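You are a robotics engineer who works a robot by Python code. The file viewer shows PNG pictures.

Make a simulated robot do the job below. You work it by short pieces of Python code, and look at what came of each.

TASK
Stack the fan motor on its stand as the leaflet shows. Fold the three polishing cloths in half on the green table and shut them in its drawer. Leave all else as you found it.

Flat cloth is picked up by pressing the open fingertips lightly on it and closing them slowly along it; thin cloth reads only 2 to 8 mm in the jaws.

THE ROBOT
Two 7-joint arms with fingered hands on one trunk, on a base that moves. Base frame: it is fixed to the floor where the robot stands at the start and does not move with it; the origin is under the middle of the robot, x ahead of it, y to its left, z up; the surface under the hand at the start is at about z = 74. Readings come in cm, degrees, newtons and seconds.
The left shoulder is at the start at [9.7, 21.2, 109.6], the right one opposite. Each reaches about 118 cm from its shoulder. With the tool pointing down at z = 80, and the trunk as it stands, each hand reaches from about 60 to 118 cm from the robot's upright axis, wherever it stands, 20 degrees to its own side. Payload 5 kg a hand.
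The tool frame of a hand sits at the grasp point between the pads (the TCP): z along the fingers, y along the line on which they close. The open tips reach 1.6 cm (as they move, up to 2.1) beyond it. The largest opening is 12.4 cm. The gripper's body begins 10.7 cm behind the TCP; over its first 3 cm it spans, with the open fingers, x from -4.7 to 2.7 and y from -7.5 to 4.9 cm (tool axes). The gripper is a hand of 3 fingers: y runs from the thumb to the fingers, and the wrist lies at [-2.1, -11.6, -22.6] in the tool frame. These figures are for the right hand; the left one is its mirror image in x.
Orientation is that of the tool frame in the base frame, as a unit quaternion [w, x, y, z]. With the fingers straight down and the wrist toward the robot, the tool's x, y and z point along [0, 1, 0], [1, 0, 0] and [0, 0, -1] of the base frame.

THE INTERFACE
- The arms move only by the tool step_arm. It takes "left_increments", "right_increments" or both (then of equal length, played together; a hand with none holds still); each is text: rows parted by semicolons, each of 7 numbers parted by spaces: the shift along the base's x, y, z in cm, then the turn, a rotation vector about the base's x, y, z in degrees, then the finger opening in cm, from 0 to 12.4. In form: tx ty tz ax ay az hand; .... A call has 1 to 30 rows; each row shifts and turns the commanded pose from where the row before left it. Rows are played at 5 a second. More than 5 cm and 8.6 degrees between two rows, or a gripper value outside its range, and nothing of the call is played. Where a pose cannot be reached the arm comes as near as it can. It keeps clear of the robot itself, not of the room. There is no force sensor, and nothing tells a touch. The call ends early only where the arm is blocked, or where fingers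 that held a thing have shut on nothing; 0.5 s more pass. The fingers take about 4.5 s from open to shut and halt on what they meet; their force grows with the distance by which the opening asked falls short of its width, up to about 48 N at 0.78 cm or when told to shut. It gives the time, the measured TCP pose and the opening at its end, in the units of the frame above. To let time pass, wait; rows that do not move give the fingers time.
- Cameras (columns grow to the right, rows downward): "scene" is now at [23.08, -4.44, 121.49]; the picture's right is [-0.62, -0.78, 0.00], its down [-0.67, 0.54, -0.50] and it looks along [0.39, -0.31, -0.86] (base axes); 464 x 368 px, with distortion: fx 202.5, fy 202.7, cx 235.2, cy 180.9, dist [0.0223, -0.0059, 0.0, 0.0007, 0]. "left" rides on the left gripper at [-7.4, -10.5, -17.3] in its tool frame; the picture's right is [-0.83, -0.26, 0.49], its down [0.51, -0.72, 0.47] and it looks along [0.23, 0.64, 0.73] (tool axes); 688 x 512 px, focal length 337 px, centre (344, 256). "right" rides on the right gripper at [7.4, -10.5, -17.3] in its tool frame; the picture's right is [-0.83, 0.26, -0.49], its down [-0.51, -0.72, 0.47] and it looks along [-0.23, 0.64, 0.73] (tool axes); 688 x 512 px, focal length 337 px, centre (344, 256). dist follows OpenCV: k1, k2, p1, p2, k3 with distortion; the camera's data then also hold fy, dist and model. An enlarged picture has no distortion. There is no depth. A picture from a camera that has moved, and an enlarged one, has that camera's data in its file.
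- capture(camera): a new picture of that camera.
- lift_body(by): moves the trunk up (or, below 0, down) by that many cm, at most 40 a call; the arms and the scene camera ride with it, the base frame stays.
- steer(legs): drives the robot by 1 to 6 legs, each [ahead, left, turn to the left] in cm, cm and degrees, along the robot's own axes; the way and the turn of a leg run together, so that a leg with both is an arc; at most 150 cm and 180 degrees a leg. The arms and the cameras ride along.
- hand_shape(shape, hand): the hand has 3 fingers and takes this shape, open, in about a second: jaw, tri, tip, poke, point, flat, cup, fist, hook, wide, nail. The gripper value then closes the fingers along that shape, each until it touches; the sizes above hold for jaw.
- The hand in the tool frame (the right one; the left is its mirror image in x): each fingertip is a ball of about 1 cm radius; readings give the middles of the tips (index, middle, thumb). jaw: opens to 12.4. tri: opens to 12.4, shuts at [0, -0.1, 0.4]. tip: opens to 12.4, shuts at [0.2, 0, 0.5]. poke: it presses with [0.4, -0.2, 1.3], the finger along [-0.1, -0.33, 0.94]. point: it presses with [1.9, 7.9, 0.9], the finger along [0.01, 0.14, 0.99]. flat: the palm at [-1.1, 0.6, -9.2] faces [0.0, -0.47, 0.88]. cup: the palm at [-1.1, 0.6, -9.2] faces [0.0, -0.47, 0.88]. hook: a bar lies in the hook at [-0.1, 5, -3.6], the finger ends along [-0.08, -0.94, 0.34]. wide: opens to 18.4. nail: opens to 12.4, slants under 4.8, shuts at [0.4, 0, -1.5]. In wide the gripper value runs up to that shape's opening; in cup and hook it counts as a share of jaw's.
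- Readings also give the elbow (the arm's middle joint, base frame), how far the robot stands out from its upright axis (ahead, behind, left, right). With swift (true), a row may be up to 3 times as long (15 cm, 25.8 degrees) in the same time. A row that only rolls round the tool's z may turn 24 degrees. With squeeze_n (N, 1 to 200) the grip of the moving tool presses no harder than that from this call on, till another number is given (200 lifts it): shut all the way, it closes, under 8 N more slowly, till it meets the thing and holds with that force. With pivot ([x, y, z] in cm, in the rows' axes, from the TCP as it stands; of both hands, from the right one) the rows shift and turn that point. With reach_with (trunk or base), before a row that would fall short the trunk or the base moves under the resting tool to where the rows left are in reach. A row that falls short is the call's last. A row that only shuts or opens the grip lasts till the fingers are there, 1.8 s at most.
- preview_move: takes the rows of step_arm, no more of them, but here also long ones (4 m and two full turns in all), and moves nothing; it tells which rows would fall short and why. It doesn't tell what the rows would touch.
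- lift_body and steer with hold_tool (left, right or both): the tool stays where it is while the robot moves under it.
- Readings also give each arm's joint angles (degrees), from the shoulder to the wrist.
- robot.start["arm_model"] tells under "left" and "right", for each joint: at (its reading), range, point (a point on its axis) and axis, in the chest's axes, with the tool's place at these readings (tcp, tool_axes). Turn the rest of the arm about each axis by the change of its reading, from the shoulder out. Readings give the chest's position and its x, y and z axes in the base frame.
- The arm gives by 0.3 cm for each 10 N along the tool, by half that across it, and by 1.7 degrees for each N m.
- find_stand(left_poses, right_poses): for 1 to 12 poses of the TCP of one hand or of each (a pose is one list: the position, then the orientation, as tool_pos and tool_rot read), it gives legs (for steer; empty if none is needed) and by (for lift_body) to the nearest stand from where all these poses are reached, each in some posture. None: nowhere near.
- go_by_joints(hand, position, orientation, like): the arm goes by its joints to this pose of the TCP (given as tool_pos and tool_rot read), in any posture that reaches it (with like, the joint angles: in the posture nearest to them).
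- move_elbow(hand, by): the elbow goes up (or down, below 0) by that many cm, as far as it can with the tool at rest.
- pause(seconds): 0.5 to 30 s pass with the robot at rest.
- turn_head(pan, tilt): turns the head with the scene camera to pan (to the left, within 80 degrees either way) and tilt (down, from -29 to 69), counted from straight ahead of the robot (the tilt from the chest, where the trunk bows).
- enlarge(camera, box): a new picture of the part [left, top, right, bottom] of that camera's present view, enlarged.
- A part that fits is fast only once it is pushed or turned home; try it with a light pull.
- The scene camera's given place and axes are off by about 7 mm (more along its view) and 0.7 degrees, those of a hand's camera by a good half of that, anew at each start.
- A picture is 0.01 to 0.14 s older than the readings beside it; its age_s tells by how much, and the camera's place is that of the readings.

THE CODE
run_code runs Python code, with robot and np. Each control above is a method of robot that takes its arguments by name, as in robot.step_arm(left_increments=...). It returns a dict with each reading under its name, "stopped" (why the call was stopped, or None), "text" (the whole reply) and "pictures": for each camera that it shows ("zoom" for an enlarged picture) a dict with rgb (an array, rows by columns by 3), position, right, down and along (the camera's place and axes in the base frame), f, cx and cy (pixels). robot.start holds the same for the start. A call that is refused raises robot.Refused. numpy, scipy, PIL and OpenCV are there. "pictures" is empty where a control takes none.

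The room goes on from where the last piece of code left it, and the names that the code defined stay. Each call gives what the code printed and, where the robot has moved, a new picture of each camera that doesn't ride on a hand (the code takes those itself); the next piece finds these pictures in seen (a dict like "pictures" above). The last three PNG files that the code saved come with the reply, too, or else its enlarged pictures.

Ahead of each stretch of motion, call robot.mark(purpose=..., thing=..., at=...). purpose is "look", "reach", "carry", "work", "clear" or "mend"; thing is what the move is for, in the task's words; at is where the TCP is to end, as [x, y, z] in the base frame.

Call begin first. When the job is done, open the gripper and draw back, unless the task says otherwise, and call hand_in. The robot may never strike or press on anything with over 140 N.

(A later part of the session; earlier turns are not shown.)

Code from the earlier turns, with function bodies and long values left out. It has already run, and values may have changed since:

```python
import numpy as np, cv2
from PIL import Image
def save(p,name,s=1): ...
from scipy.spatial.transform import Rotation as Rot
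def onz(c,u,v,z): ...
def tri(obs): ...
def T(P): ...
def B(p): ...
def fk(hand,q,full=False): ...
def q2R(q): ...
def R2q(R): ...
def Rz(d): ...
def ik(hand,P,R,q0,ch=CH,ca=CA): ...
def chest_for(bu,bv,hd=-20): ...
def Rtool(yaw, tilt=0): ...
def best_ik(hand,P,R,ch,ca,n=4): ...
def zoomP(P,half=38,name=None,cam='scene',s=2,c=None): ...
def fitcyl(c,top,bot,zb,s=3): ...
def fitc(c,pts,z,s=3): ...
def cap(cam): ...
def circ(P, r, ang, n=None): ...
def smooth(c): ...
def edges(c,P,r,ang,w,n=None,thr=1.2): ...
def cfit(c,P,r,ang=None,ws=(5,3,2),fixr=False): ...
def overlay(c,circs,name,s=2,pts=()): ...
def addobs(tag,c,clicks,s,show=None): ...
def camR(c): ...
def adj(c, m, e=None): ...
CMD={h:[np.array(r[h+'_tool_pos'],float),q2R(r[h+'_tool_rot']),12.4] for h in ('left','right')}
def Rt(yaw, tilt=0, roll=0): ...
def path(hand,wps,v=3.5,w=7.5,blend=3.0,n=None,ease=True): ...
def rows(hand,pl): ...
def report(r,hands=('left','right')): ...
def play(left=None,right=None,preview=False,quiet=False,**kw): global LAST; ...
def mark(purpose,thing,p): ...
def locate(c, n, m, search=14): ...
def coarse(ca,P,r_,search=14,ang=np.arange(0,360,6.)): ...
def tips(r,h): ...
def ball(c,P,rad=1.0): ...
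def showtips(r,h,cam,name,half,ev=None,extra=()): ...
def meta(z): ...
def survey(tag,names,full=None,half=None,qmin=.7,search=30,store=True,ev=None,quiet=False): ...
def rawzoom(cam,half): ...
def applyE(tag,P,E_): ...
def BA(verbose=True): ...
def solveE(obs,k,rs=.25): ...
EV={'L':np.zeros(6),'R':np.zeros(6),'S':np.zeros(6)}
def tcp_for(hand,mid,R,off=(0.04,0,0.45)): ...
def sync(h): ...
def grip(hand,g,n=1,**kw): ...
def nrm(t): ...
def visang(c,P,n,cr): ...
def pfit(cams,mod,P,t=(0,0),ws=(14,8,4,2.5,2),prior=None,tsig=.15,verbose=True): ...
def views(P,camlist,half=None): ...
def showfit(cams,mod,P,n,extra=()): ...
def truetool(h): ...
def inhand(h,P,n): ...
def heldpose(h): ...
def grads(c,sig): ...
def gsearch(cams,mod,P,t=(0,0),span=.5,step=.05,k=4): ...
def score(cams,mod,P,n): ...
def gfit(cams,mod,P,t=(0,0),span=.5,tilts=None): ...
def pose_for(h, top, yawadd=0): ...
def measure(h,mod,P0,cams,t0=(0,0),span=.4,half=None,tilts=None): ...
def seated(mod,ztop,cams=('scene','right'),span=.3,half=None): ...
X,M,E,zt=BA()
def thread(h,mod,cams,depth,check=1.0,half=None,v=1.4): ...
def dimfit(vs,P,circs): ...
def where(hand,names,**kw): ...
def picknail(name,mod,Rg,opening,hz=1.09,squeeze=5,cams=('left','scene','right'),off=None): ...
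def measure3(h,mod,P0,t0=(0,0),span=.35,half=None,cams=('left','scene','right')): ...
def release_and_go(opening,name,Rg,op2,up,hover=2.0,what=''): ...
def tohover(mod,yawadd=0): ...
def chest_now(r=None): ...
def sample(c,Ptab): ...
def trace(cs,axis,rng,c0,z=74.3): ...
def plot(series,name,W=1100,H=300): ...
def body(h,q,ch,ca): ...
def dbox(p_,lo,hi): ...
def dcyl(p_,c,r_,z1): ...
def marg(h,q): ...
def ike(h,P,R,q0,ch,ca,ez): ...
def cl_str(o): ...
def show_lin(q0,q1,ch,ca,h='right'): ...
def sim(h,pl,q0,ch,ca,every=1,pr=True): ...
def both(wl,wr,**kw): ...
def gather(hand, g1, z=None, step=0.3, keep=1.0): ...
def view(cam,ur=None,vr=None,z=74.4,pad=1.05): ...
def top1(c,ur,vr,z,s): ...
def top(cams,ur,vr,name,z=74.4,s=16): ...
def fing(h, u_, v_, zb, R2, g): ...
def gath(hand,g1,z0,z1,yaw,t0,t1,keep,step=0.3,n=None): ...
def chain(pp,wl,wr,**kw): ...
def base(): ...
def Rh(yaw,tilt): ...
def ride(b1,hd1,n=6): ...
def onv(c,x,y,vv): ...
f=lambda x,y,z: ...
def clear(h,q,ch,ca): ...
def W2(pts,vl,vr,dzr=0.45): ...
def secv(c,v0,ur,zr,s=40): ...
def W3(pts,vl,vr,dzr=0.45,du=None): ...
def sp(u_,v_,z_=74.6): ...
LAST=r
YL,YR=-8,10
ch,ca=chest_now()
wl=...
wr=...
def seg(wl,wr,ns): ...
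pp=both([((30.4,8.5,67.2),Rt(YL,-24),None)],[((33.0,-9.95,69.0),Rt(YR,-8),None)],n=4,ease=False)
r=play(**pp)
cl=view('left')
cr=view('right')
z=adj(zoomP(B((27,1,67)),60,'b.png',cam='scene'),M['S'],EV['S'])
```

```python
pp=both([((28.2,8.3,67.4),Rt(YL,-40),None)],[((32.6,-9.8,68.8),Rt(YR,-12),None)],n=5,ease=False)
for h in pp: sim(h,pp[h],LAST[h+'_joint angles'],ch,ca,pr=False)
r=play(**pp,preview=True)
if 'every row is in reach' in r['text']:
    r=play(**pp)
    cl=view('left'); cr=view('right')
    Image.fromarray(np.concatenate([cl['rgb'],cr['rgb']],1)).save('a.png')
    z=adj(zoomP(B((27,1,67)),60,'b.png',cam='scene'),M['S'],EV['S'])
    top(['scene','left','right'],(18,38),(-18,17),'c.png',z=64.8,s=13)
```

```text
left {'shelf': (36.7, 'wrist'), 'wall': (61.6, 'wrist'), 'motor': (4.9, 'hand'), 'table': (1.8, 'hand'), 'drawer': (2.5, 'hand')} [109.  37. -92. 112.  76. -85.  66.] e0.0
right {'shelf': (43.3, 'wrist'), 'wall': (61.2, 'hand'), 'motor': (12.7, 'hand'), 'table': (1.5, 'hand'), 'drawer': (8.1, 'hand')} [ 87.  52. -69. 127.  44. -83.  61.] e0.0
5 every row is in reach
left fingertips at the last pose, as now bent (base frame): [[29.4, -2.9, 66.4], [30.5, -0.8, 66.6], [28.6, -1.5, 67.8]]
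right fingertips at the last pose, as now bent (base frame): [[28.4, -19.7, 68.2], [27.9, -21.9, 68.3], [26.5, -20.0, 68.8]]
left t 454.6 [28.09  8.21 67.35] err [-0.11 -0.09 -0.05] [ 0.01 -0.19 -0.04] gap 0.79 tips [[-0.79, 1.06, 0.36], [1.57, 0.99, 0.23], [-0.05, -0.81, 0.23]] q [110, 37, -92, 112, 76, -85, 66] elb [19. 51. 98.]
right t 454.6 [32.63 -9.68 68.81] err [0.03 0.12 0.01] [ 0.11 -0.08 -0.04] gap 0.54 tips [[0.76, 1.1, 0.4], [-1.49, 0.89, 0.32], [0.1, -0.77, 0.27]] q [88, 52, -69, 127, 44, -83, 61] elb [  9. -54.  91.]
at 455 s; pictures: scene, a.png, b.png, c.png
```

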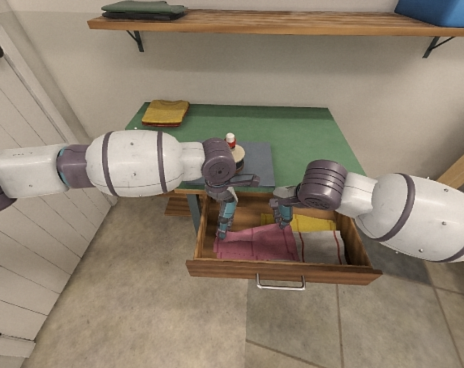

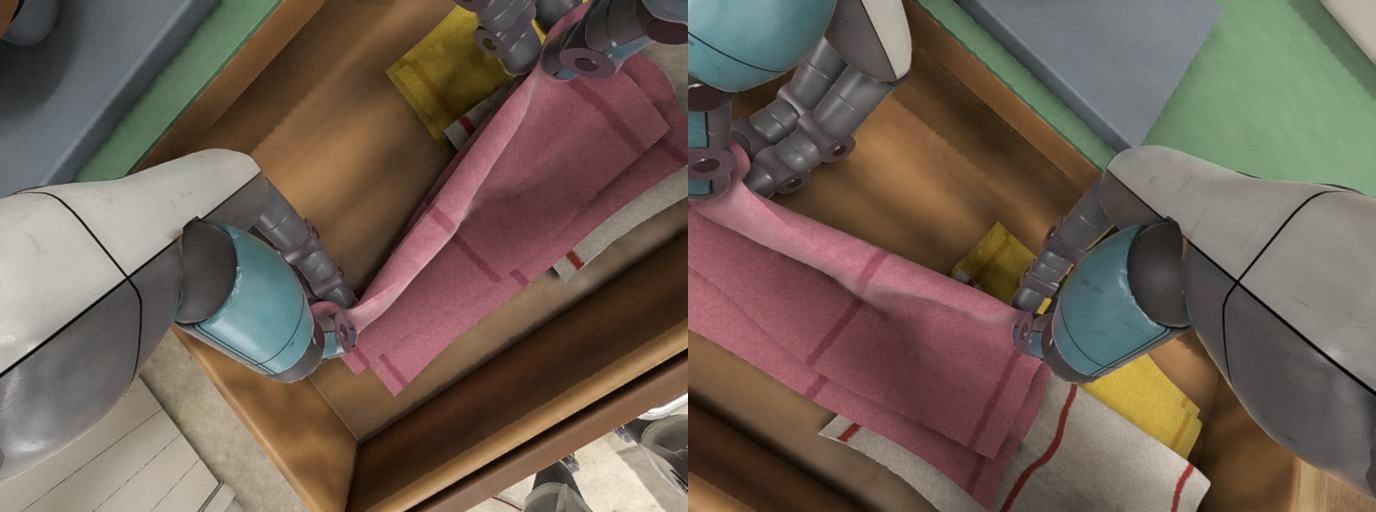

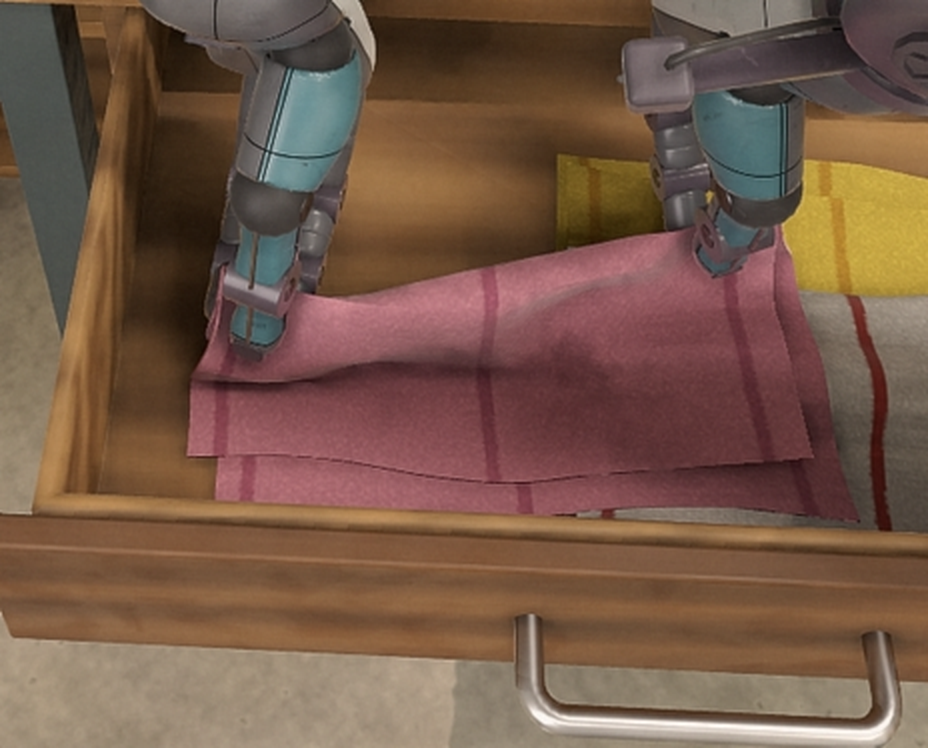

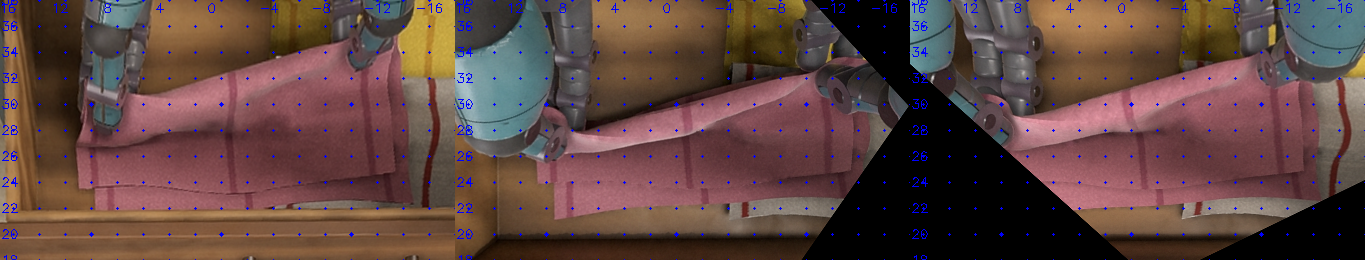

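```python
mark('clear','pink polishing cloth',(31.5,0,78))
wl=[((28.9,8.3,67.4),Rt(YL,-34),None),((30.3,8.3,67.8),Rt(YL,-23),3.6),((31.7,8.3,70.0),Rt(YL,-13),4.0),((32,8.4,74),Rt(YL,-6),4.0),((31.5,8.6,78),Rt(YL,0),4.0)]
wr=[((32.7,-9.8,68.8),Rt(YR,-10),None),((33.1,-9.8,69.4),Rt(YR,-3),3.4),((33.2,-9.9,71.5),Rt(YR,0),3.6),((32.6,-10,75),Rt(YR,3),3.6),((31.5,-10.2,78.5),Rt(YR,5),3.6)]
pp=seg(wl,wr,[1,6,2,2,3])
for h in pp: sim(h,pp[h],LAST[h+'_joint angles'],ch,ca,every=2)
r=play(**pp,preview=True)
```

```text
l 0 [29.  8. 67.] [110, 39, -93, 115, 70, -83, 68] e0.0 el [18. 52. 98.] s 38 w 62 m 5 t 2 d 3
l 2 [29.  8. 68.] [110, 39, -93, 117, 67, -82, 70] e0.0 el [18. 52. 98.] s 39 w 62 m 5 t 2 d 3
l 4 [30.  8. 68.] [110, 40, -93, 118, 63, -81, 72] e0.0 el [18. 53. 98.] s 40 w 62 m 5 t 2 d 3
l 6 [30.  8. 68.] [109, 41, -93, 120, 59, -80, 73] e0.0 el [17. 53. 98.] s 41 w 62 m 5 t 2 d 3
l 8 [32.  8. 70.] [110, 43, -93, 125, 49, -80, 77] e0.0 el [16. 54. 99.] s 43 w 62 m 5 t 3 d 5
l 10 [32.  8. 74.] [112, 44, -92, 130, 44, -81, 80] e0.0 el [ 16.  55. 100.] s 43 w 63 m 6 t 6 d 8
l 12 [32.  9. 77.] [113, 45, -91, 133, 42, -83, 82] e0.0 el [ 16.  56. 101.] s 42 w 64 m 6 t 9 d 11
l 13 [32.  9. 78.] [114, 46, -91, 135, 41, -84, 82] e0.0 el [ 15.  56. 102.] s 42 w 64 m 7 t 10 d 12
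r 0 [ 33. -10.  69.] [88, 53, -70, 128, 42, -82, 62] e0.0 el [  8. -54.  91.] s 44 w 61 m 13 t 2 d 8
r 2 [ 33. -10.  69.] [87, 53, -70, 129, 39, -81, 63] e0.0 el [  8. -54.  91.] s 45 w 62 m 13 t 2 d 8
r 4 [ 33. -10.  69.] [86, 54, -70, 130, 37, -80, 64] e0.0 el [  7. -55.  91.] s 45 w 62 m 13 t 2 d 8
r 6 [ 33. -10.  69.] [86, 54, -70, 131, 34, -79, 64] e0.0 el [  7. -55.  91.] s 45 w 62 m 13 t 2 d 8
r 8 [ 33. -10.  72.] [86, 55, -69, 133, 33, -79, 65] e0.0 el [  7. -55.  91.] s 44 w 62 m 14 t 4 d 9
r 10 [ 33. -10.  75.] [88, 57, -67, 137, 32, -80, 66] e0.0 el [  6. -56.  93.] s 43 w 63 m 14 t 7 d 10
r 12 [ 32. -10.  77.] [89, 58, -66, 139, 33, -82, 67] e0.0 el [  6. -57.  93.] s 42 w 64 m 15 t 10 d 12
r 13 [ 32. -10.  78.] [89, 58, -66, 140, 34, -83, 67] e0.0 el [  6. -57.  94.] s 42 w 65 m 16 t 11 d 12
14 every row is in reach
left fingertips at the last pose, as now bent (base frame): [[33.1, -4.0, 77.6], [34.1, -1.8, 77.8], [31.8, -2.4, 77.8]]
right fingertips at the last pose, as now bent (base frame): [[27.4, -19.6, 78.2], [26.8, -21.9, 78.3], [25.4, -20.0, 78.2]]
at 455 s; pictures: scene
```

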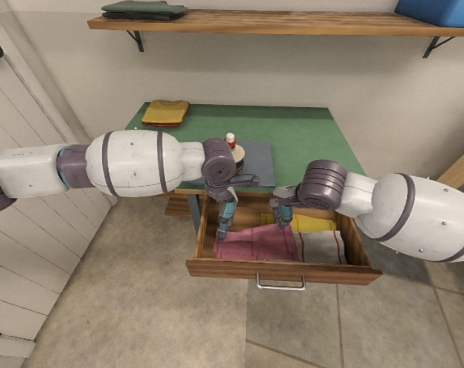

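```python
r=play(**pp)
cl=view('left'); cr=view('right')
Image.fromarray(np.concatenate([cl['rgb'],cr['rgb']],1)).save('a.png')
z=adj(zoomP(B((28,0,66)),60,'b.png',cam='scene'),M['S'],EV['S'])
top(['scene','left','right'],(18,38),(-18,17),'c.png',z=64.8,s=13)
```

```text
left t 457.9 [31.43  8.56 78.01] err [-0.07 -0.04  0.01] [0.32 0.03 0.16] gap 4.0 tips [[-0.93, 2.93, 0.5], [1.61, 3.02, 0.54], [-0.03, -3.15, 0.22]] q [114, 46, -91, 135, 41, -84, 83] elb [ 16.  56. 102.]
right t 457.9 [ 31.47 -10.1   78.51] err [-0.03  0.1   0.01] [-0.09 -0.16 -0.16] gap 3.31 tips [[0.93, 2.71, 0.57], [-1.54, 2.79, 0.52], [-0.03, -2.89, 0.42]] q [89, 58, -66, 140, 33, -83, 68] elb [  6. -57.  94.]
at 458 s; pictures: scene, a.png, b.png, c.png
```

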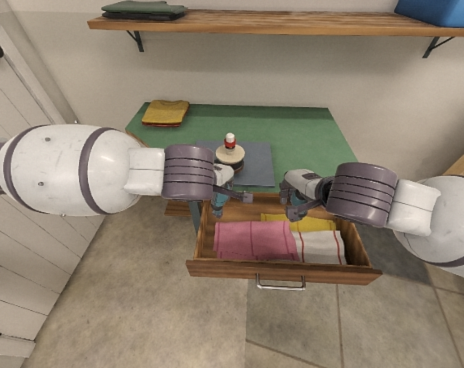

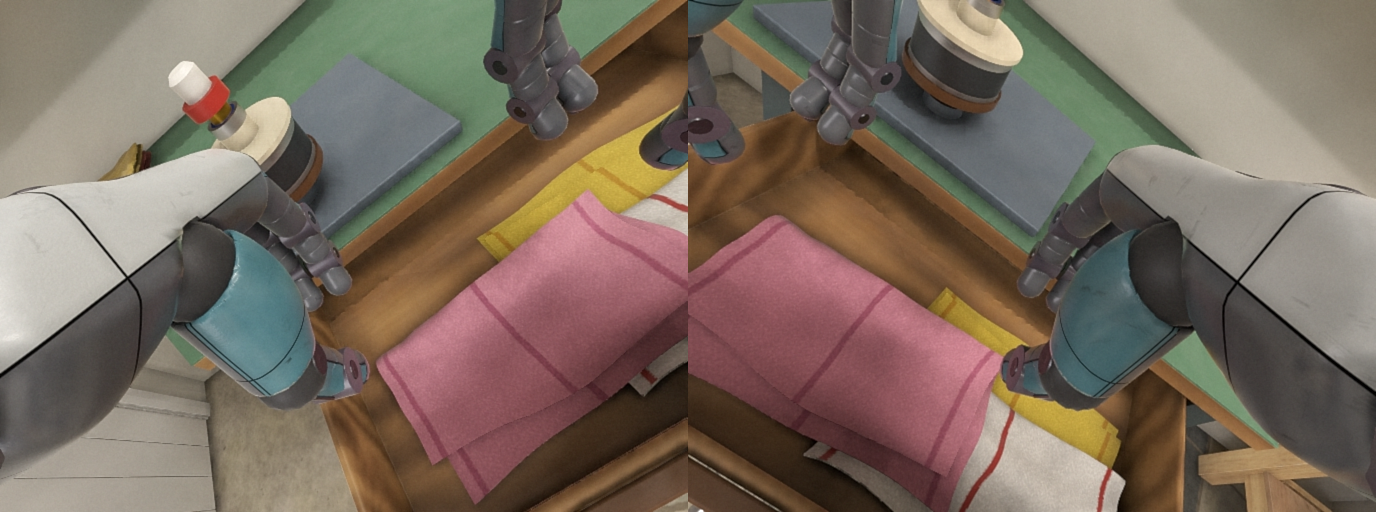

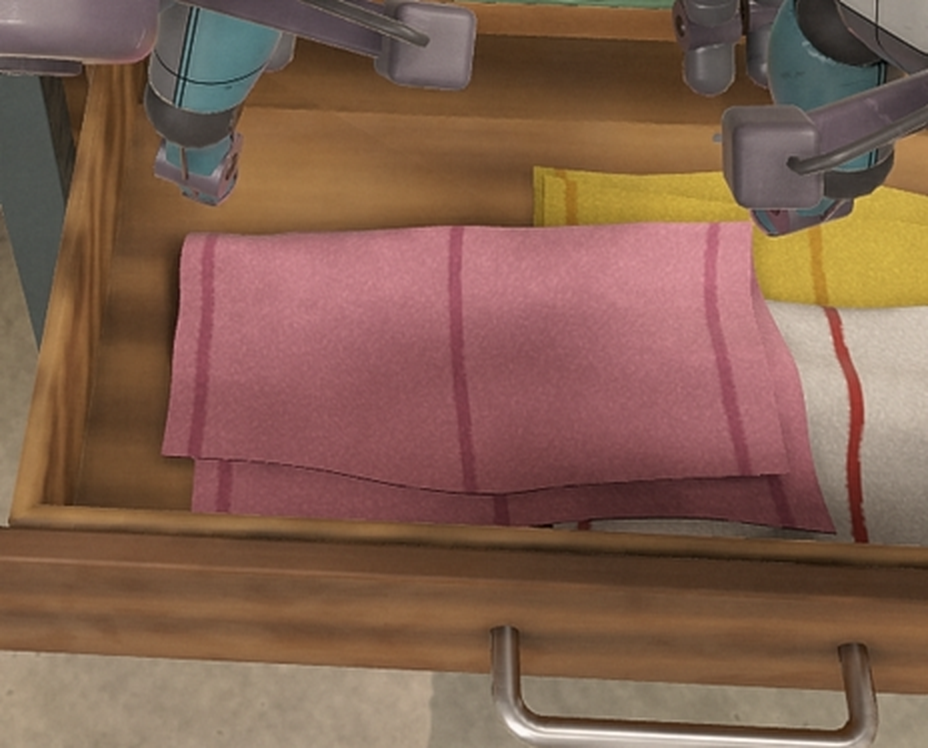

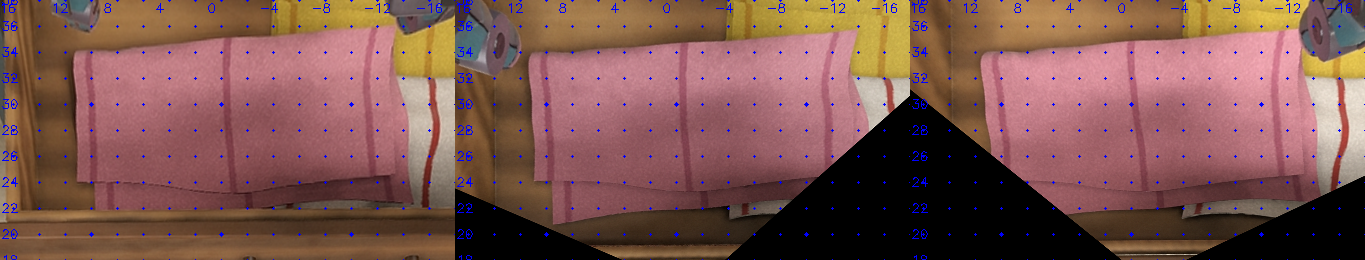

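```python
for nm,ob in dict(top_lc=[(z,161/2,455/2),(cl,433,464)],top_ls=[(z,196/2,458/2),(cl,445,458)],top_mid=[(z,468/2,493/2),(cl,573,391),(cr,795-688,400)],top_rc=[(z,789/2,474/2),(cr,945-688,477)],crease_rs=[(z,713/2,224/2),(cl,577,203),(cr,980-688,347)],crease_mid=[(z,456/2,227/2),(cl,473,286),(cr,887-688,287)],crease_l=[(z,209/2,235/2),(cl,384,356),(cr,786-688,222)]).items():
    P,e=tri(ob); print(nm,T(P),e)
print('low_lc',T(onz(cl,478,504,64.4)),'low_rc',T(onz(z,837/2,533/2,65.0)))
uax=B((1,0,0))-B((0,0,0))
RS=Rot.from_rotvec(np.radians(10)*uax).as_matrix()@Rt(-6,-30)
def idx(u_,v_,z_): return np.array([u_,v_,z_])-T(RS@np.array([-0.8,1.0,0.5]))
for nm,t_ in dict(index=(-0.8,1,0.5),middle=(1.6,1,0.5),thumb=(0,-1.1,0.4)).items(): print(nm,(idx(25.3,10.2,65.4)+T(RS@np.array(t_))).round(2))
wl=[(idx(26.5,9.8,70),RS,0.8),(idx(25.3,10.2,66.6),None,0),(idx(25.3,10.2,65.4),None,0),(idx(22.7,9.5,65.4),None,0)]
pl=path('left',wl,v=1.5,blend=1)
sim('left',pl,LAST['left_joint angles'],ch,ca,every=2); r=play(left=pl,preview=True)
```

```text
top_lc [24.34 11.14 64.08] [0.08, 0.08]
top_ls [24.12  9.8  64.57] [0.03, 0.03]
top_mid [23.52 -0.93 64.16] [0.06, 0.07, 0.05]
top_rc [ 24.63 -13.26  64.79] [0.08, 0.08]
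crease_rs [32.27 -9.76 70.28] [0.51, 0.21, 0.45]
crease_mid [33.02 -0.26 67.77] [0.13, 0.03, 0.16]
crease_l [33.53 10.14 65.48] [0.12, 0.08, 0.1]
low_lc [20.74  9.37 64.4 ] low_rc [ 22.31 -14.76  65.  ]
index [25.3 10.2 65.4]
middle [25.55 12.55 65.81]
thumb [23.62 10.97 66.69]
l 0 [31.  9. 77.] [114, 45, -91, 134, 43, -84, 82] e0.0 el [ 16.  56. 102.] s 42 w 64 m 7 t 10 d 11
l 2 [29.  9. 75.] [114, 43, -92, 131, 52, -88, 80] e0.0 el [ 17.  55. 102.] s 44 w 64 m 8 t 8 d 9
l 4 [28. 10. 73.] [114, 40, -92, 127, 60, -91, 79] e0.0 el [ 18.  53. 101.] s 43 w 65 m 8 t 7 d 7
l 6 [26. 10. 71.] [113, 38, -93, 122, 67, -94, 77] e0.0 el [ 19.  51. 100.] s 41 w 66 m 9 t 6 d 4
l 8 [25. 11. 69.] [111, 38, -95, 122, 65, -93, 78] e0.0 el [19. 52. 99.] s 43 w 66 m 10 t 6 d 2
l 10 [24. 11. 67.] [109, 38, -96, 123, 63, -92, 79] e0.0 el [18. 52. 98.] s 44 w 68 m 11 t 7 d 1
l 12 [22. 10. 66.] [109, 38, -96, 125, 62, -93, 81] e0.0 el [18. 51. 97.] s 45 w 69 m 12 t 9 d 1
13 every row is in reach
left fingertips at the last pose, as now bent (base frame): [[26.0, 0.5, 64.4], [27.2, 2.7, 64.8], [21.6, 3.0, 67.8]]
at 458 s; pictures: scene
```

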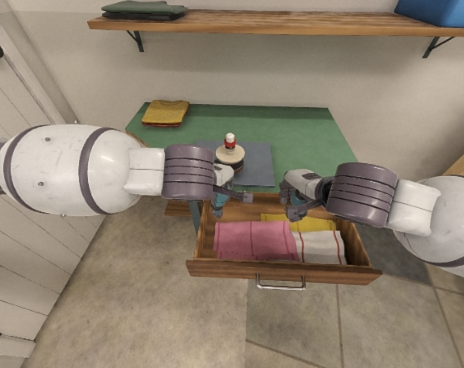

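```python
RS=Rot.from_rotvec(np.radians(13)*uax).as_matrix()@Rt(-6,-29)
mark('reach','pink polishing cloth',idx(25.0,10.3,65.4))
wl=[(idx(26.5,9.6,70.5),RS,0.6),(idx(25.1,10.2,66.5),None,0)]
pl=path('left',wl,v=1.4,blend=1.5,w=5)
sim('left',pl,LAST['left_joint angles'],ch,ca,pr=False); r=play(left=pl,preview=True)
if 'every row is in reach' in r['text']:
    r=play(left=pl,squeeze_n=20)
    print([T(p_).round(2).tolist() for p_ in tips(LAST,'left')])
    cl=view('left'); cr=view('right')
    Image.fromarray(np.concatenate([cl['rgb'],cr['rgb']],1)).save('a.png')
    z=adj(zoomP(B((25,9,66)),28,'b.png',cam='scene'),M['S'],EV['S'])
    top(['scene','left','right'],(18,32),(2,17),'c.png',z=64.5,s=30)
```

```text
left {'shelf': (41.7, 'fore'), 'wall': (64.1, 'hand'), 'motor': (7.2, 'hand'), 'table': (6.2, 'hand'), 'drawer': (1.7, 'hand')} [111.  37. -96. 123.  63. -95.  79.] e0.0
11 every row is in reach
left fingertips at the last pose, as now bent (base frame): [[28.5, 0.3, 65.5], [29.7, 2.5, 66.0], [24.0, 2.7, 68.9]]
left t 460.6 [24.42 10.78 67.53] err [-0.14 -0.05 -0.06] [ 0.12 -0.16  0.06] gap 0.0 tips [[-0.94, 0.71, 0.51], [1.65, 0.55, 0.49], [0.05, -0.9, 0.39]] q [111, 37, -96, 123, 62, -96, 80] elb [19. 51. 98.]
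[[24.69, 10.01, 66.54], [24.83, 12.51, 67.22], [23.45, 10.91, 67.65]]
at 461 s; pictures: scene, a.png, b.png, c.png
```

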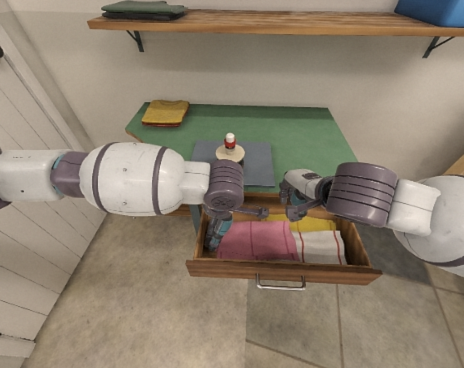

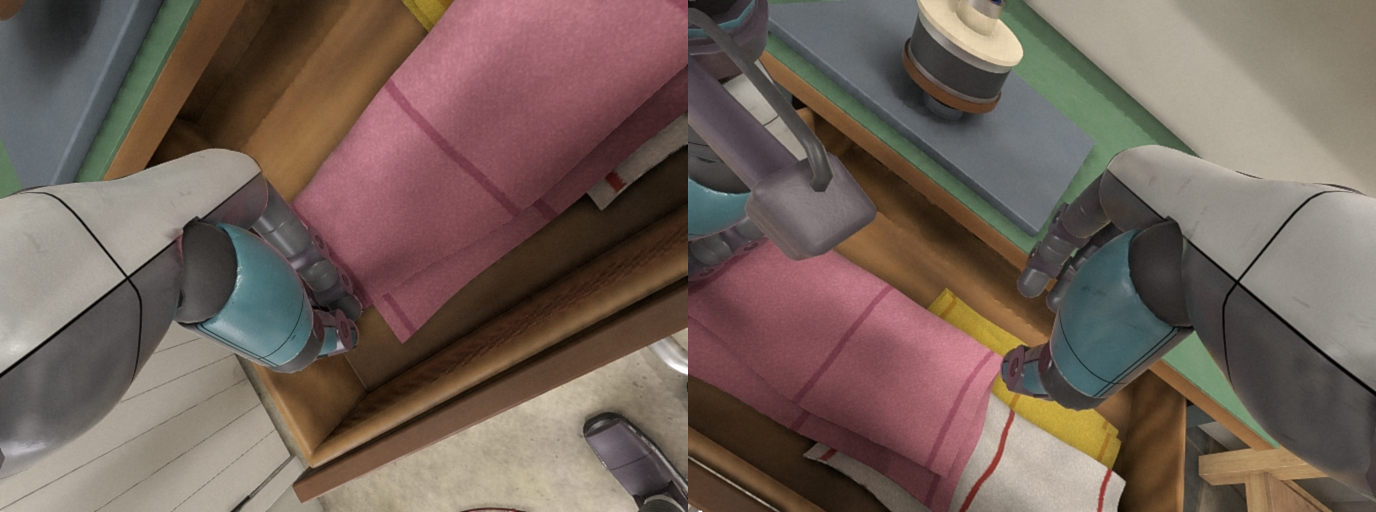

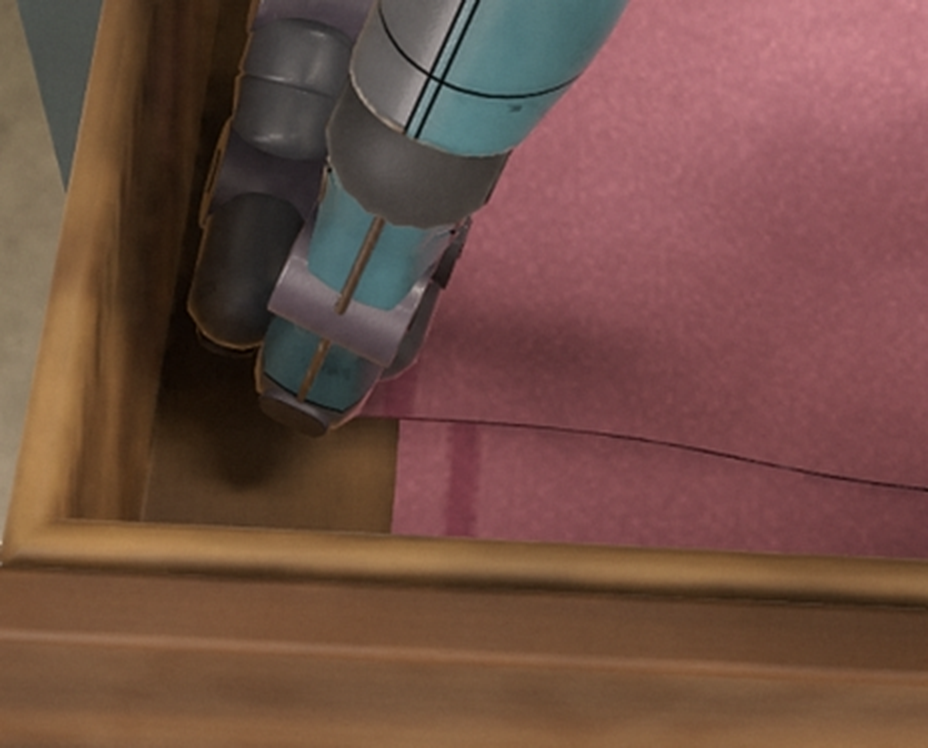

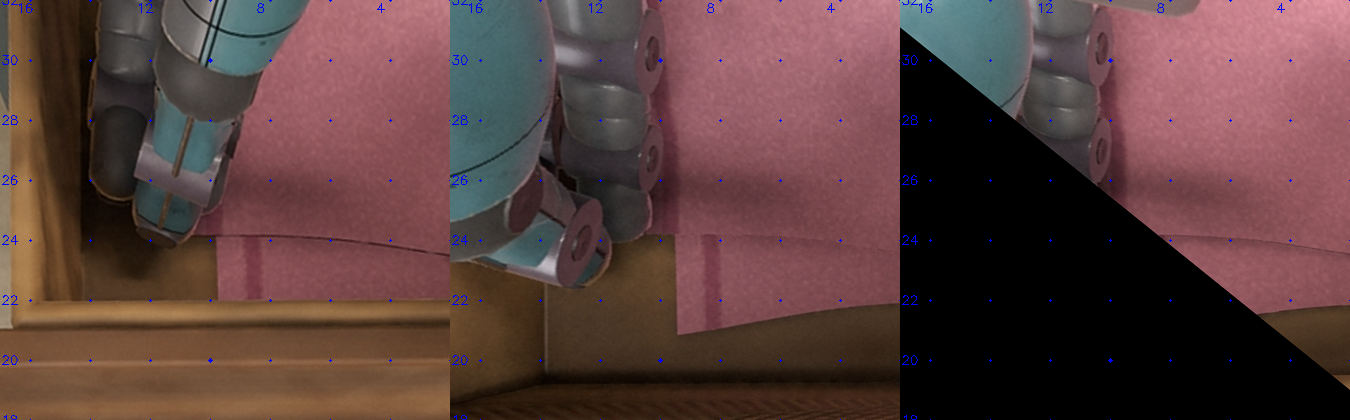

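```python
p0=T(CMD['left'][0])
r=play(left=path('left',[(p0+[0.35,0.12,-0.8],None,None),(p0+[0.35,0.12,-1.3],None,None)],n=3,ease=False))
print([T(p_).round(2).tolist() for p_ in tips(LAST,'left')])
zl=robot.enlarge(camera='left',box=[290,240,440,352])['pictures']['zoom']; save(zl,'a.png')
z=adj(zoomP(B((25,9,66)),28,'b.png',cam='scene'),M['S'],EV['S'])
```

```text
left t 461.6 [24.86 10.87 66.24] err [-0.04 -0.08 -0.05] [ 0.17 -0.21 -0.13] gap 0.0 tips [[-0.81, 0.58, 0.48], [1.5, 0.46, 0.42], [0.12, -0.92, 0.29]] q [110, 37, -98, 122, 62, -94, 79] elb [19. 50. 98.]
[[25.05, 10.22, 65.37], [25.22, 12.43, 66.0], [23.93, 11.04, 66.47]]
at 462 s; pictures: scene, a.png, b.png
```

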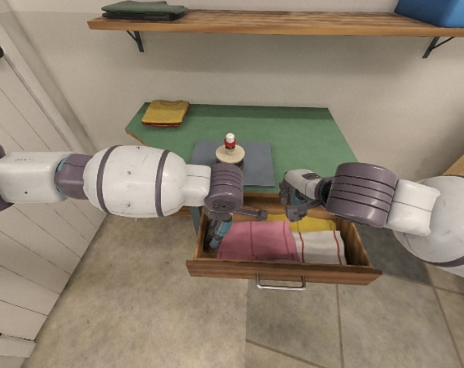

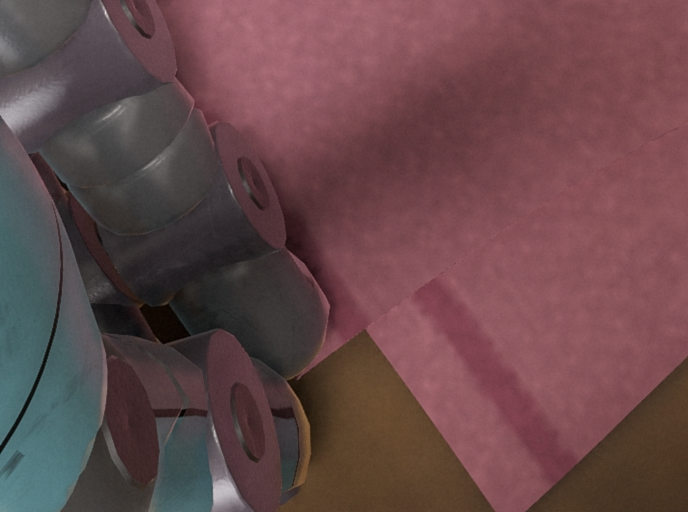

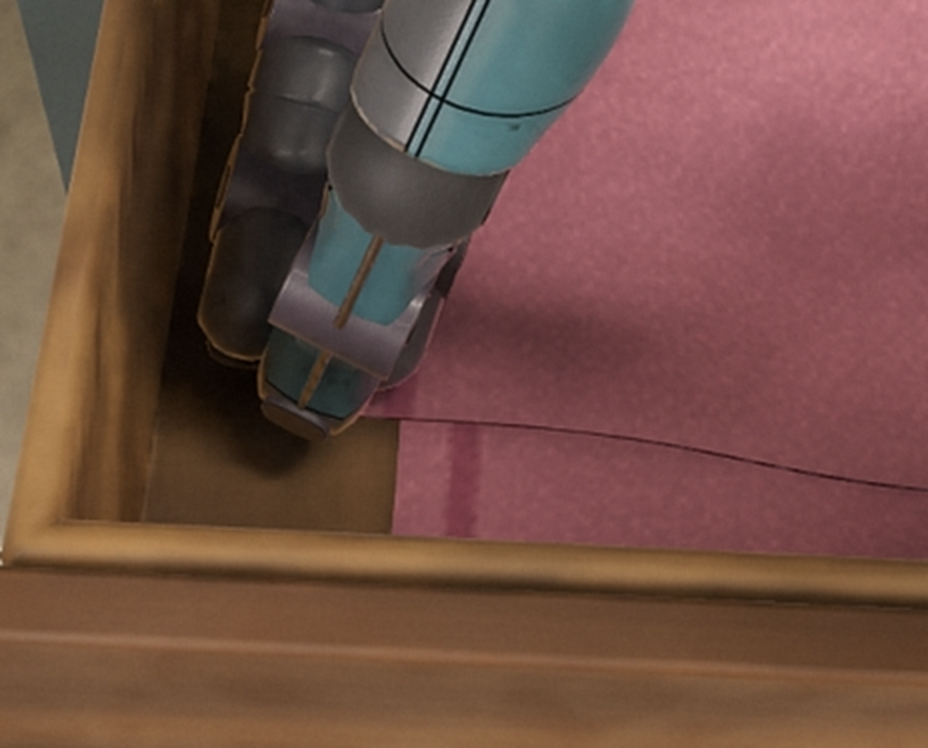

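```python
p0=T(CMD['left'][0])
r=play(left=path('left',[(p0+[0,0.05,-0.32],None,None)],n=1,ease=False))
print([T(p_).round(2).tolist() for p_ in tips(LAST,'left')])
zl=robot.enlarge(camera='left',box=[290,240,440,352])['pictures']['zoom']; save(zl,'a.png')
```

```text
left t 462.1 [24.87 10.91 65.93] err [-0.04 -0.09 -0.04] [ 0.12 -0.16  0.06] gap 0.0 tips [[-0.81, 0.58, 0.48], [1.5, 0.46, 0.42], [0.12, -0.92, 0.29]] q [110, 37, -98, 122, 61, -94, 79] elb [19. 50. 98.]
[[25.06, 10.26, 65.06], [25.22, 12.48, 65.69], [23.94, 11.08, 66.16]]
at 462 s; pictures: scene, a.png
```

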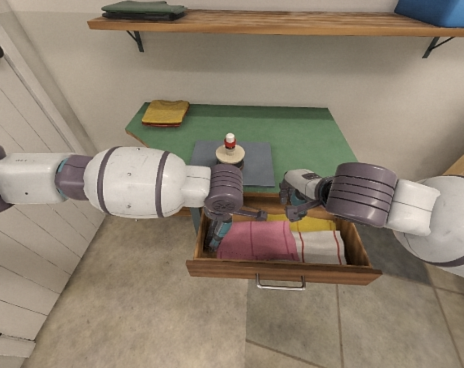

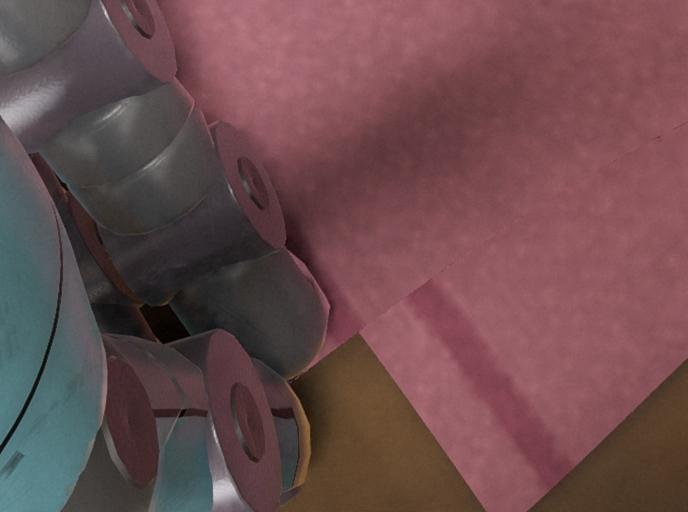

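```python
p0=T(CMD['left'][0])
r=play(left=path('left',[(p0+[0,0.0,-0.3],None,None)],n=1,ease=False))
print([T(p_).round(2).tolist() for p_ in tips(LAST,'left')])
zl=robot.enlarge(camera='left',box=[290,240,440,352])['pictures']['zoom']; save(zl,'a.png')
```

```text
left t 462.8 [24.89 10.89 65.68] err [-0.02 -0.11  0.01] [ 0.01 -0.23 -0.09] gap 0.0 tips [[-0.89, 0.38, 0.52], [1.5, 0.35, 0.34], [0.05, -0.85, 0.3]] q [110, 37, -98, 121, 61, -94, 79] elb [19. 50. 98.]
[[24.88, 10.16, 64.86], [25.19, 12.43, 65.56], [24.01, 11.0, 65.85]]
at 463 s; pictures: scene, a.png
```

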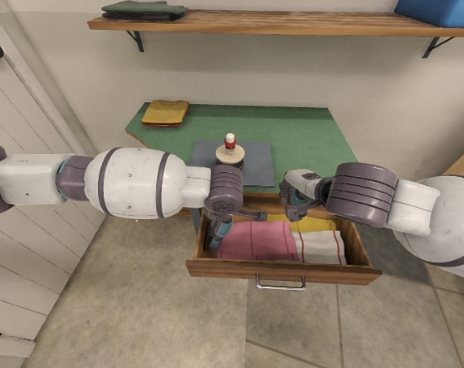

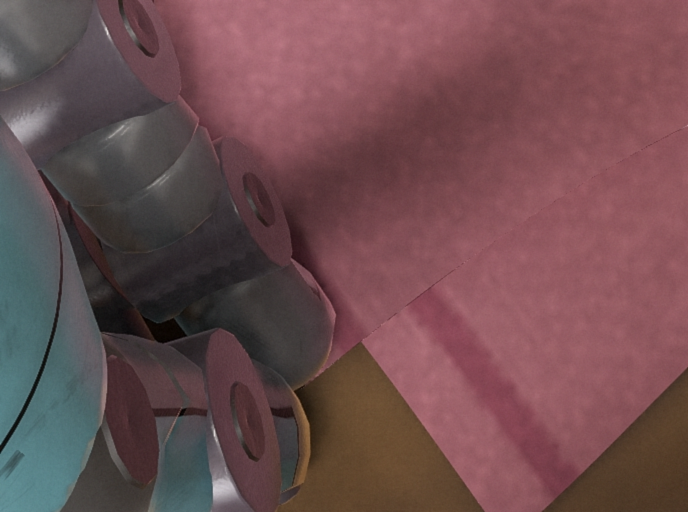

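```python
mark('work','pink polishing cloth',T(CMD['left'][0])+[-2.3,0,0])
p0=T(CMD['left'][0])
r=play(left=path('left',[(p0+[-1.2,0.05,0],None,None)],n=3,ease=False))
print([T(p_).round(2).tolist() for p_ in tips(LAST,'left')])
top(['scene','left','right'],(18,36),(-2,17),'c.png',z=64.3,s=24)
zl=robot.enlarge(camera='left',box=[290,240,440,352])['pictures']['zoom']; save(zl,'a.png')
```

```text
left t 463.7 [23.67 10.95 65.66] err [-0.03 -0.11 -0.01] [ 0.01 -0.23 -0.09] gap 0.0 tips [[-1.13, 0.28, 0.56], [1.54, 0.15, 0.31], [0.09, -0.62, 0.28]] q [110, 37, -98, 123, 60, -94, 80] elb [19. 51. 98.]
[[23.53, 10.0, 64.8], [23.82, 12.52, 65.67], [23.01, 11.09, 65.75]]
at 466 s; pictures: scene, c.png, a.png
```

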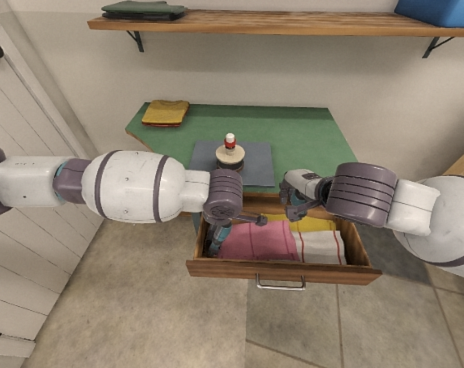

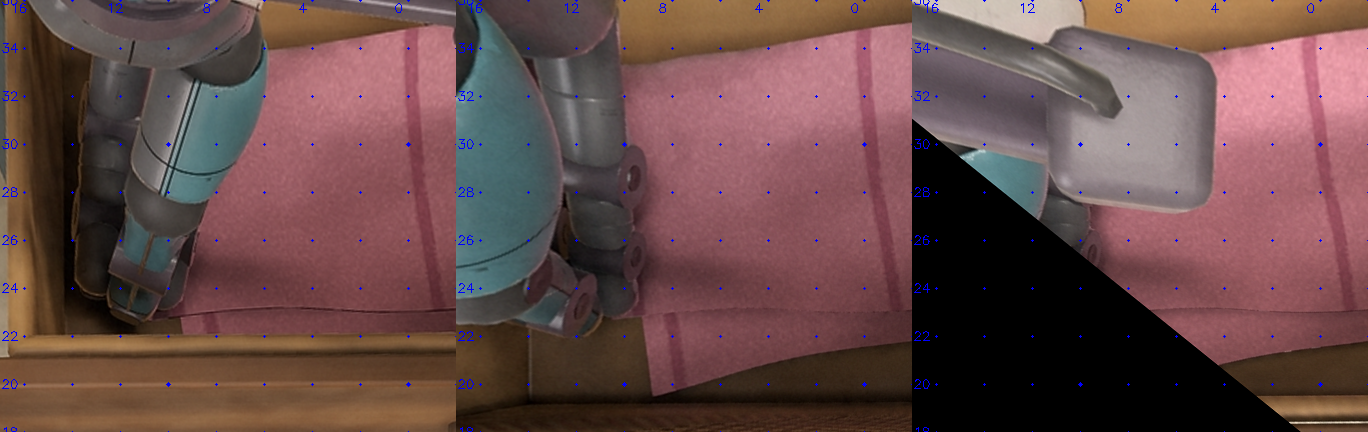

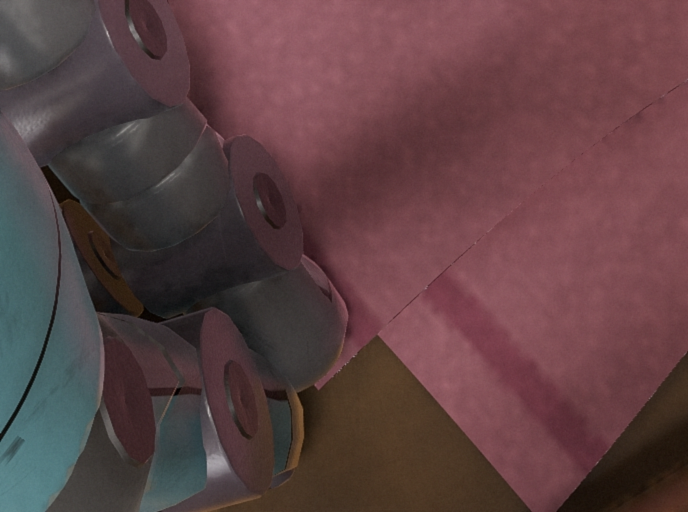

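```python
SP=dict(it=((-0.8,0.6,0.5),1),mt=((1.55,0.5,0.45),1),tt=((0.05,-0.9,0.35),1.1),ih=((-0.85,2,-1.4),1.3),mh=((1.6,1.9,-1.4),1.35),i2=((-0.9,3.4,-4),1.5),m2=((1.7,3.4,-4),1.5),th=((0,-1.9,-1.7),1.5),tl=((0,-3,-4.2),1.8),tb=((0,-4.3,-7),2.5),pal=((0.5,1,-8),4))
def chk(R_,ip):
    P0=np.array(ip)-T(R_@np.array(SP['it'][0])); o={}
    for k,(p_,r_) in SP.items():
        p=P0+T(R_@np.array(p_)); o[k]=(dbox(p,[17.2,-32,63],[19.3,16.8,71.3])-r_,dbox(p,[17,13.95,63],[47,15.2,71])-r_,p[2]-r_-(ip[2]-1))
    f=min(o,key=lambda k:o[k][0]); w=min(o,key=lambda k:o[k][1])
    return P0,'front %.2f %s | wall %.2f %s | up mt %.2f tt %.2f ih %.2f'%(o[f][0],f,o[w][1],w,o['mt'][2],o['tt'][2],o['ih'][2])
q0=np.array(LAST['left_joint angles'],float)
for yaw,tl,ln in [(-6,-29,13),(-20,-29,13),(-30,-29,15),(-35,-32,18),(-25,-33,20),(-45,-30,20),(-30,-25,22)]:
    R_=Rot.from_rotvec(np.radians(ln)*uax).as_matrix()@Rt(yaw,tl)
    P0,s0=chk(R_,(23.4,10.5,64.7)); P1,s1=chk(R_,(21.6,10.3,64.7))
    q,e=ik('left',B(P1),R_,q0,ch,ca); print(yaw,tl,ln,'\n  ',s0,'\n  ',s1,q.round(),round(e,2))
```

```text
-6 -29 13 
   front 1.52 tl | wall 0.19 mt | up mt 0.62 tt 0.96 ih 0.60 
   front -0.28 tl | wall 0.39 mt | up mt 0.62 tt 0.96 ih 0.60 [109.  37. -98. 126.  60. -95.  83.] 0.0
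-20 -29 13 
   front 1.76 tl | wall 0.30 mt | up mt 0.59 tt 1.01 ih 0.48 
   front -0.04 tl | wall 0.50 mt | up mt 0.59 tt 1.01 ih 0.48 [ 110.   37. -100.  125.   61.  -92.   69.] 0.0
-30 -29 15 
   front 1.95 tl | wall 0.48 mt | up mt 0.62 tt 1.08 ih 0.36 
   front 0.15 tl | wall 0.68 mt | up mt 0.62 tt 1.08 ih 0.36 [ 111.   35. -101.  123.   63.  -92.   60.] 0.0
-35 -32 18 
   front 2.28 th | wall 0.62 mt | up mt 0.70 tt 1.20 ih 0.13 
   front 0.48 th | wall 0.82 mt | up mt 0.70 tt 1.20 ih 0.13 [ 112.   32. -102.  120.   66.  -95.   55.] 0.0
-25 -33 20 
   front 2.12 th | wall 0.46 mt | up mt 0.83 tt 1.22 ih 0.15 
   front 0.32 th | wall 0.66 mt | up mt 0.83 tt 1.22 ih 0.15 [ 111.   31. -101.  120.   66.  -99.   65.] 0.0
-45 -30 20 
   front 2.31 tb | wall 0.88 mt | up mt 0.67 tt 1.23 ih 0.05 
   front 0.52 tl | wall 1.08 mt | up mt 0.67 tt 1.23 ih 0.05 [ 113.   30. -103.  120.   66.  -94.   46.] 0.0
-30 -25 22 
   front 1.51 tb | wall 0.56 mt | up mt 0.86 tt 1.13 ih 0.34 
   front -0.21 tl | wall 0.76 mt | up mt 0.86 tt 1.13 ih 0.34 [ 113.   32. -103.  124.   60.  -96.   62.] 0.0
at 466 s; pictures: none, as the robot has not moved
```

```python
for yaw,tl,ln in [(-25,-24,12),(-35,-24,11),(-40,-22,10),(-45,-24,10),(-50,-24,8),(-35,-27,11)]:
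    R_=Rot.from_rotvec(np.radians(ln)*uax).as_matrix()@Rt(yaw,tl)
    P0,s0=chk(R_,(23.4,10.5,64.7)); P1,s1=chk(R_,(21.8,10.3,64.7))
    q,e=ik('left',B(P1),R_,q0,ch,ca); print(yaw,tl,ln,'\n  ',s0,'\n  ',s1,q.round(),round(e,2),(P0+T(R_@np.array(SP['ih'][0]))).round(1))
```

```text
-25 -24 12 
   front 1.39 tl | wall 0.36 mt | up mt 0.53 tt 0.91 ih 0.65 
   front -0.21 tl | wall 0.56 mt | up mt 0.53 tt 0.91 ih 0.65 [ 111.   39. -101.  127.   57.  -88.   65.] 0.0 [25.2  9.4 65.7]
-35 -24 11 
   front 1.63 tl | wall 0.54 mt | up mt 0.46 tt 0.91 ih 0.61 
   front 0.03 tl | wall 0.74 mt | up mt 0.46 tt 0.91 ih 0.61 [ 111.   39. -101.  127.   58.  -84.   55.] 0.0 [25.1  9.1 65.6]
-40 -22 10 
   front 1.54 tb | wall 0.64 mt | up mt 0.40 tt 0.85 ih 0.69 
   front 0.01 tl | wall 0.84 mt | up mt 0.40 tt 0.85 ih 0.69 [ 112.   40. -101.  128.   57.  -81.   50.] 0.0 [24.9  9.  65.7]
-45 -24 10 
   front 1.87 tb | wall 0.78 mt | up mt 0.38 tt 0.90 ih 0.59 
   front 0.29 tl | wall 0.98 mt | up mt 0.38 tt 0.90 ih 0.59 [ 112.   39. -101.  126.   60.  -81.   44.] 0.0 [24.8  8.8 65.6]
-50 -24 8 
   front 1.98 tb | wall 0.81 th | up mt 0.30 tt 0.86 ih 0.63 
   front 0.43 tl | wall 1.01 th | up mt 0.30 tt 0.86 ih 0.63 [ 112.   40. -101.  126.   61.  -78.   38.] 0.0 [24.7  8.7 65.6]
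-35 -27 11 
   front 1.88 tl | wall 0.54 mt | up mt 0.46 tt 0.97 ih 0.50 
   front 0.28 tl | wall 0.74 mt | up mt 0.46 tt 0.97 ih 0.50 [ 111.   38. -101.  125.   61.  -86.   54.] 0.0 [25.1  9.1 65.5]
at 466 s; pictures: none, as the robot has not moved
```

```python
mark('mend','pink polishing cloth',(22.5,11,65.6))
R2_=Rot.from_rotvec(np.radians(11)*uax).as_matrix()@Rt(-35,-25)
it=np.array([-0.95,0.5,0.52])
def idx2(u_,v_,z_): return np.array([u_,v_,z_])-T(R2_@it)
p0=T(CMD['left'][0])
pl=path('left',[(p0+[0.1,0,1.0],None,None),(idx2(23.6,10.3,66.2),R2_,None),(idx2(23.45,10.5,65.7),None,None)],v=0.8,w=6,blend=0.3)
sim('left',pl,LAST['left_joint angles'],ch,ca,pr=False); r=play(left=pl,preview=True)
if 'every row is in reach' in r['text']:
    r=play(left=pl)
    print([T(p_).round(2).tolist() for p_ in tips(LAST,'left')])
    top(['scene','left','right'],(18,30),(2,17),'c.png',z=64.1,s=30)
    zl=robot.enlarge(camera='left',box=[290,240,440,352])['pictures']['zoom']; save(zl,'a.png')
```

```text
left {'shelf': (44.3, 'fore'), 'wall': (67.9, 'hand'), 'motor': (11.0, 'hand'), 'table': (7.7, 'hand'), 'drawer': (0.8, 'hand')} [ 112.   39. -100.  125.   61.  -85.   52.] e0.0
8 every row is in reach
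left fingertips at the last pose, as now bent (base frame): [[25.3, 1.8, 65.8], [27.5, 3.3, 66.4], [25.8, 3.0, 66.6]]
left t 468.4 [23.72 11.18 66.54] err [-0.09 -0.09 -0.  ] [ 0.05 -0.03 -0.14] gap 0.0 tips [[-0.93, 0.58, 0.57], [1.49, 0.54, 0.43], [0.02, -0.83, 0.2]] q [112, 39, -100, 125, 61, -85, 52] elb [ 19.  52. 100.]
[[23.42, 10.41, 65.61], [24.83, 12.32, 66.13], [23.04, 11.63, 66.8]]
at 468 s; pictures: scene, c.png, a.png
```

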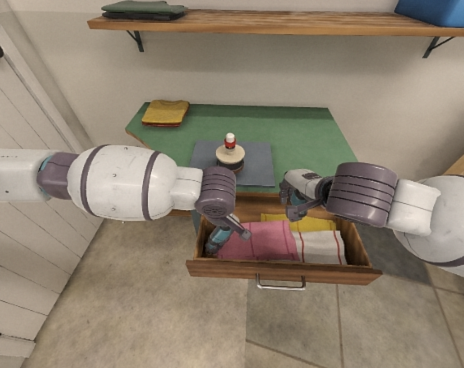

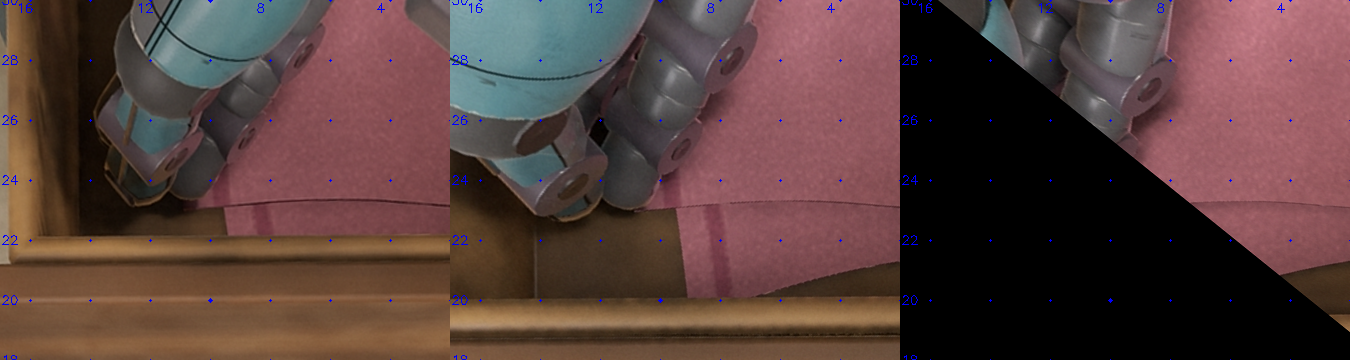

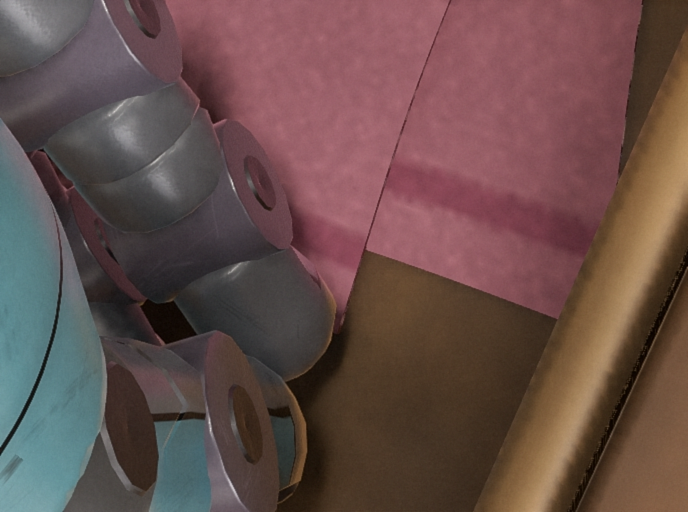

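```python
p0=T(CMD['left'][0])
r=play(left=path('left',[(p0+[0.05,0.15,-1.05],None,None)],n=2,ease=False))
print([T(p_).round(2).tolist() for p_ in tips(LAST,'left')])
zl=robot.enlarge(camera='left',box=[290,240,440,352])['pictures']['zoom']; save(zl,'a.png')
```

```text
left t 469.3 [23.86 11.31 65.56] err [ 0.01 -0.1   0.07] [ 0.05 -0.03 -0.14] gap 0.0 tips [[-0.83, 0.42, 0.44], [1.52, 0.28, 0.35], [0.08, -0.82, 0.36]] q [112, 39, -100, 124, 60, -84, 52] elb [18. 52. 99.]
[[23.54, 10.65, 64.84], [24.82, 12.56, 65.36], [23.17, 11.88, 65.69]]
at 470 s; pictures: scene, a.png
```

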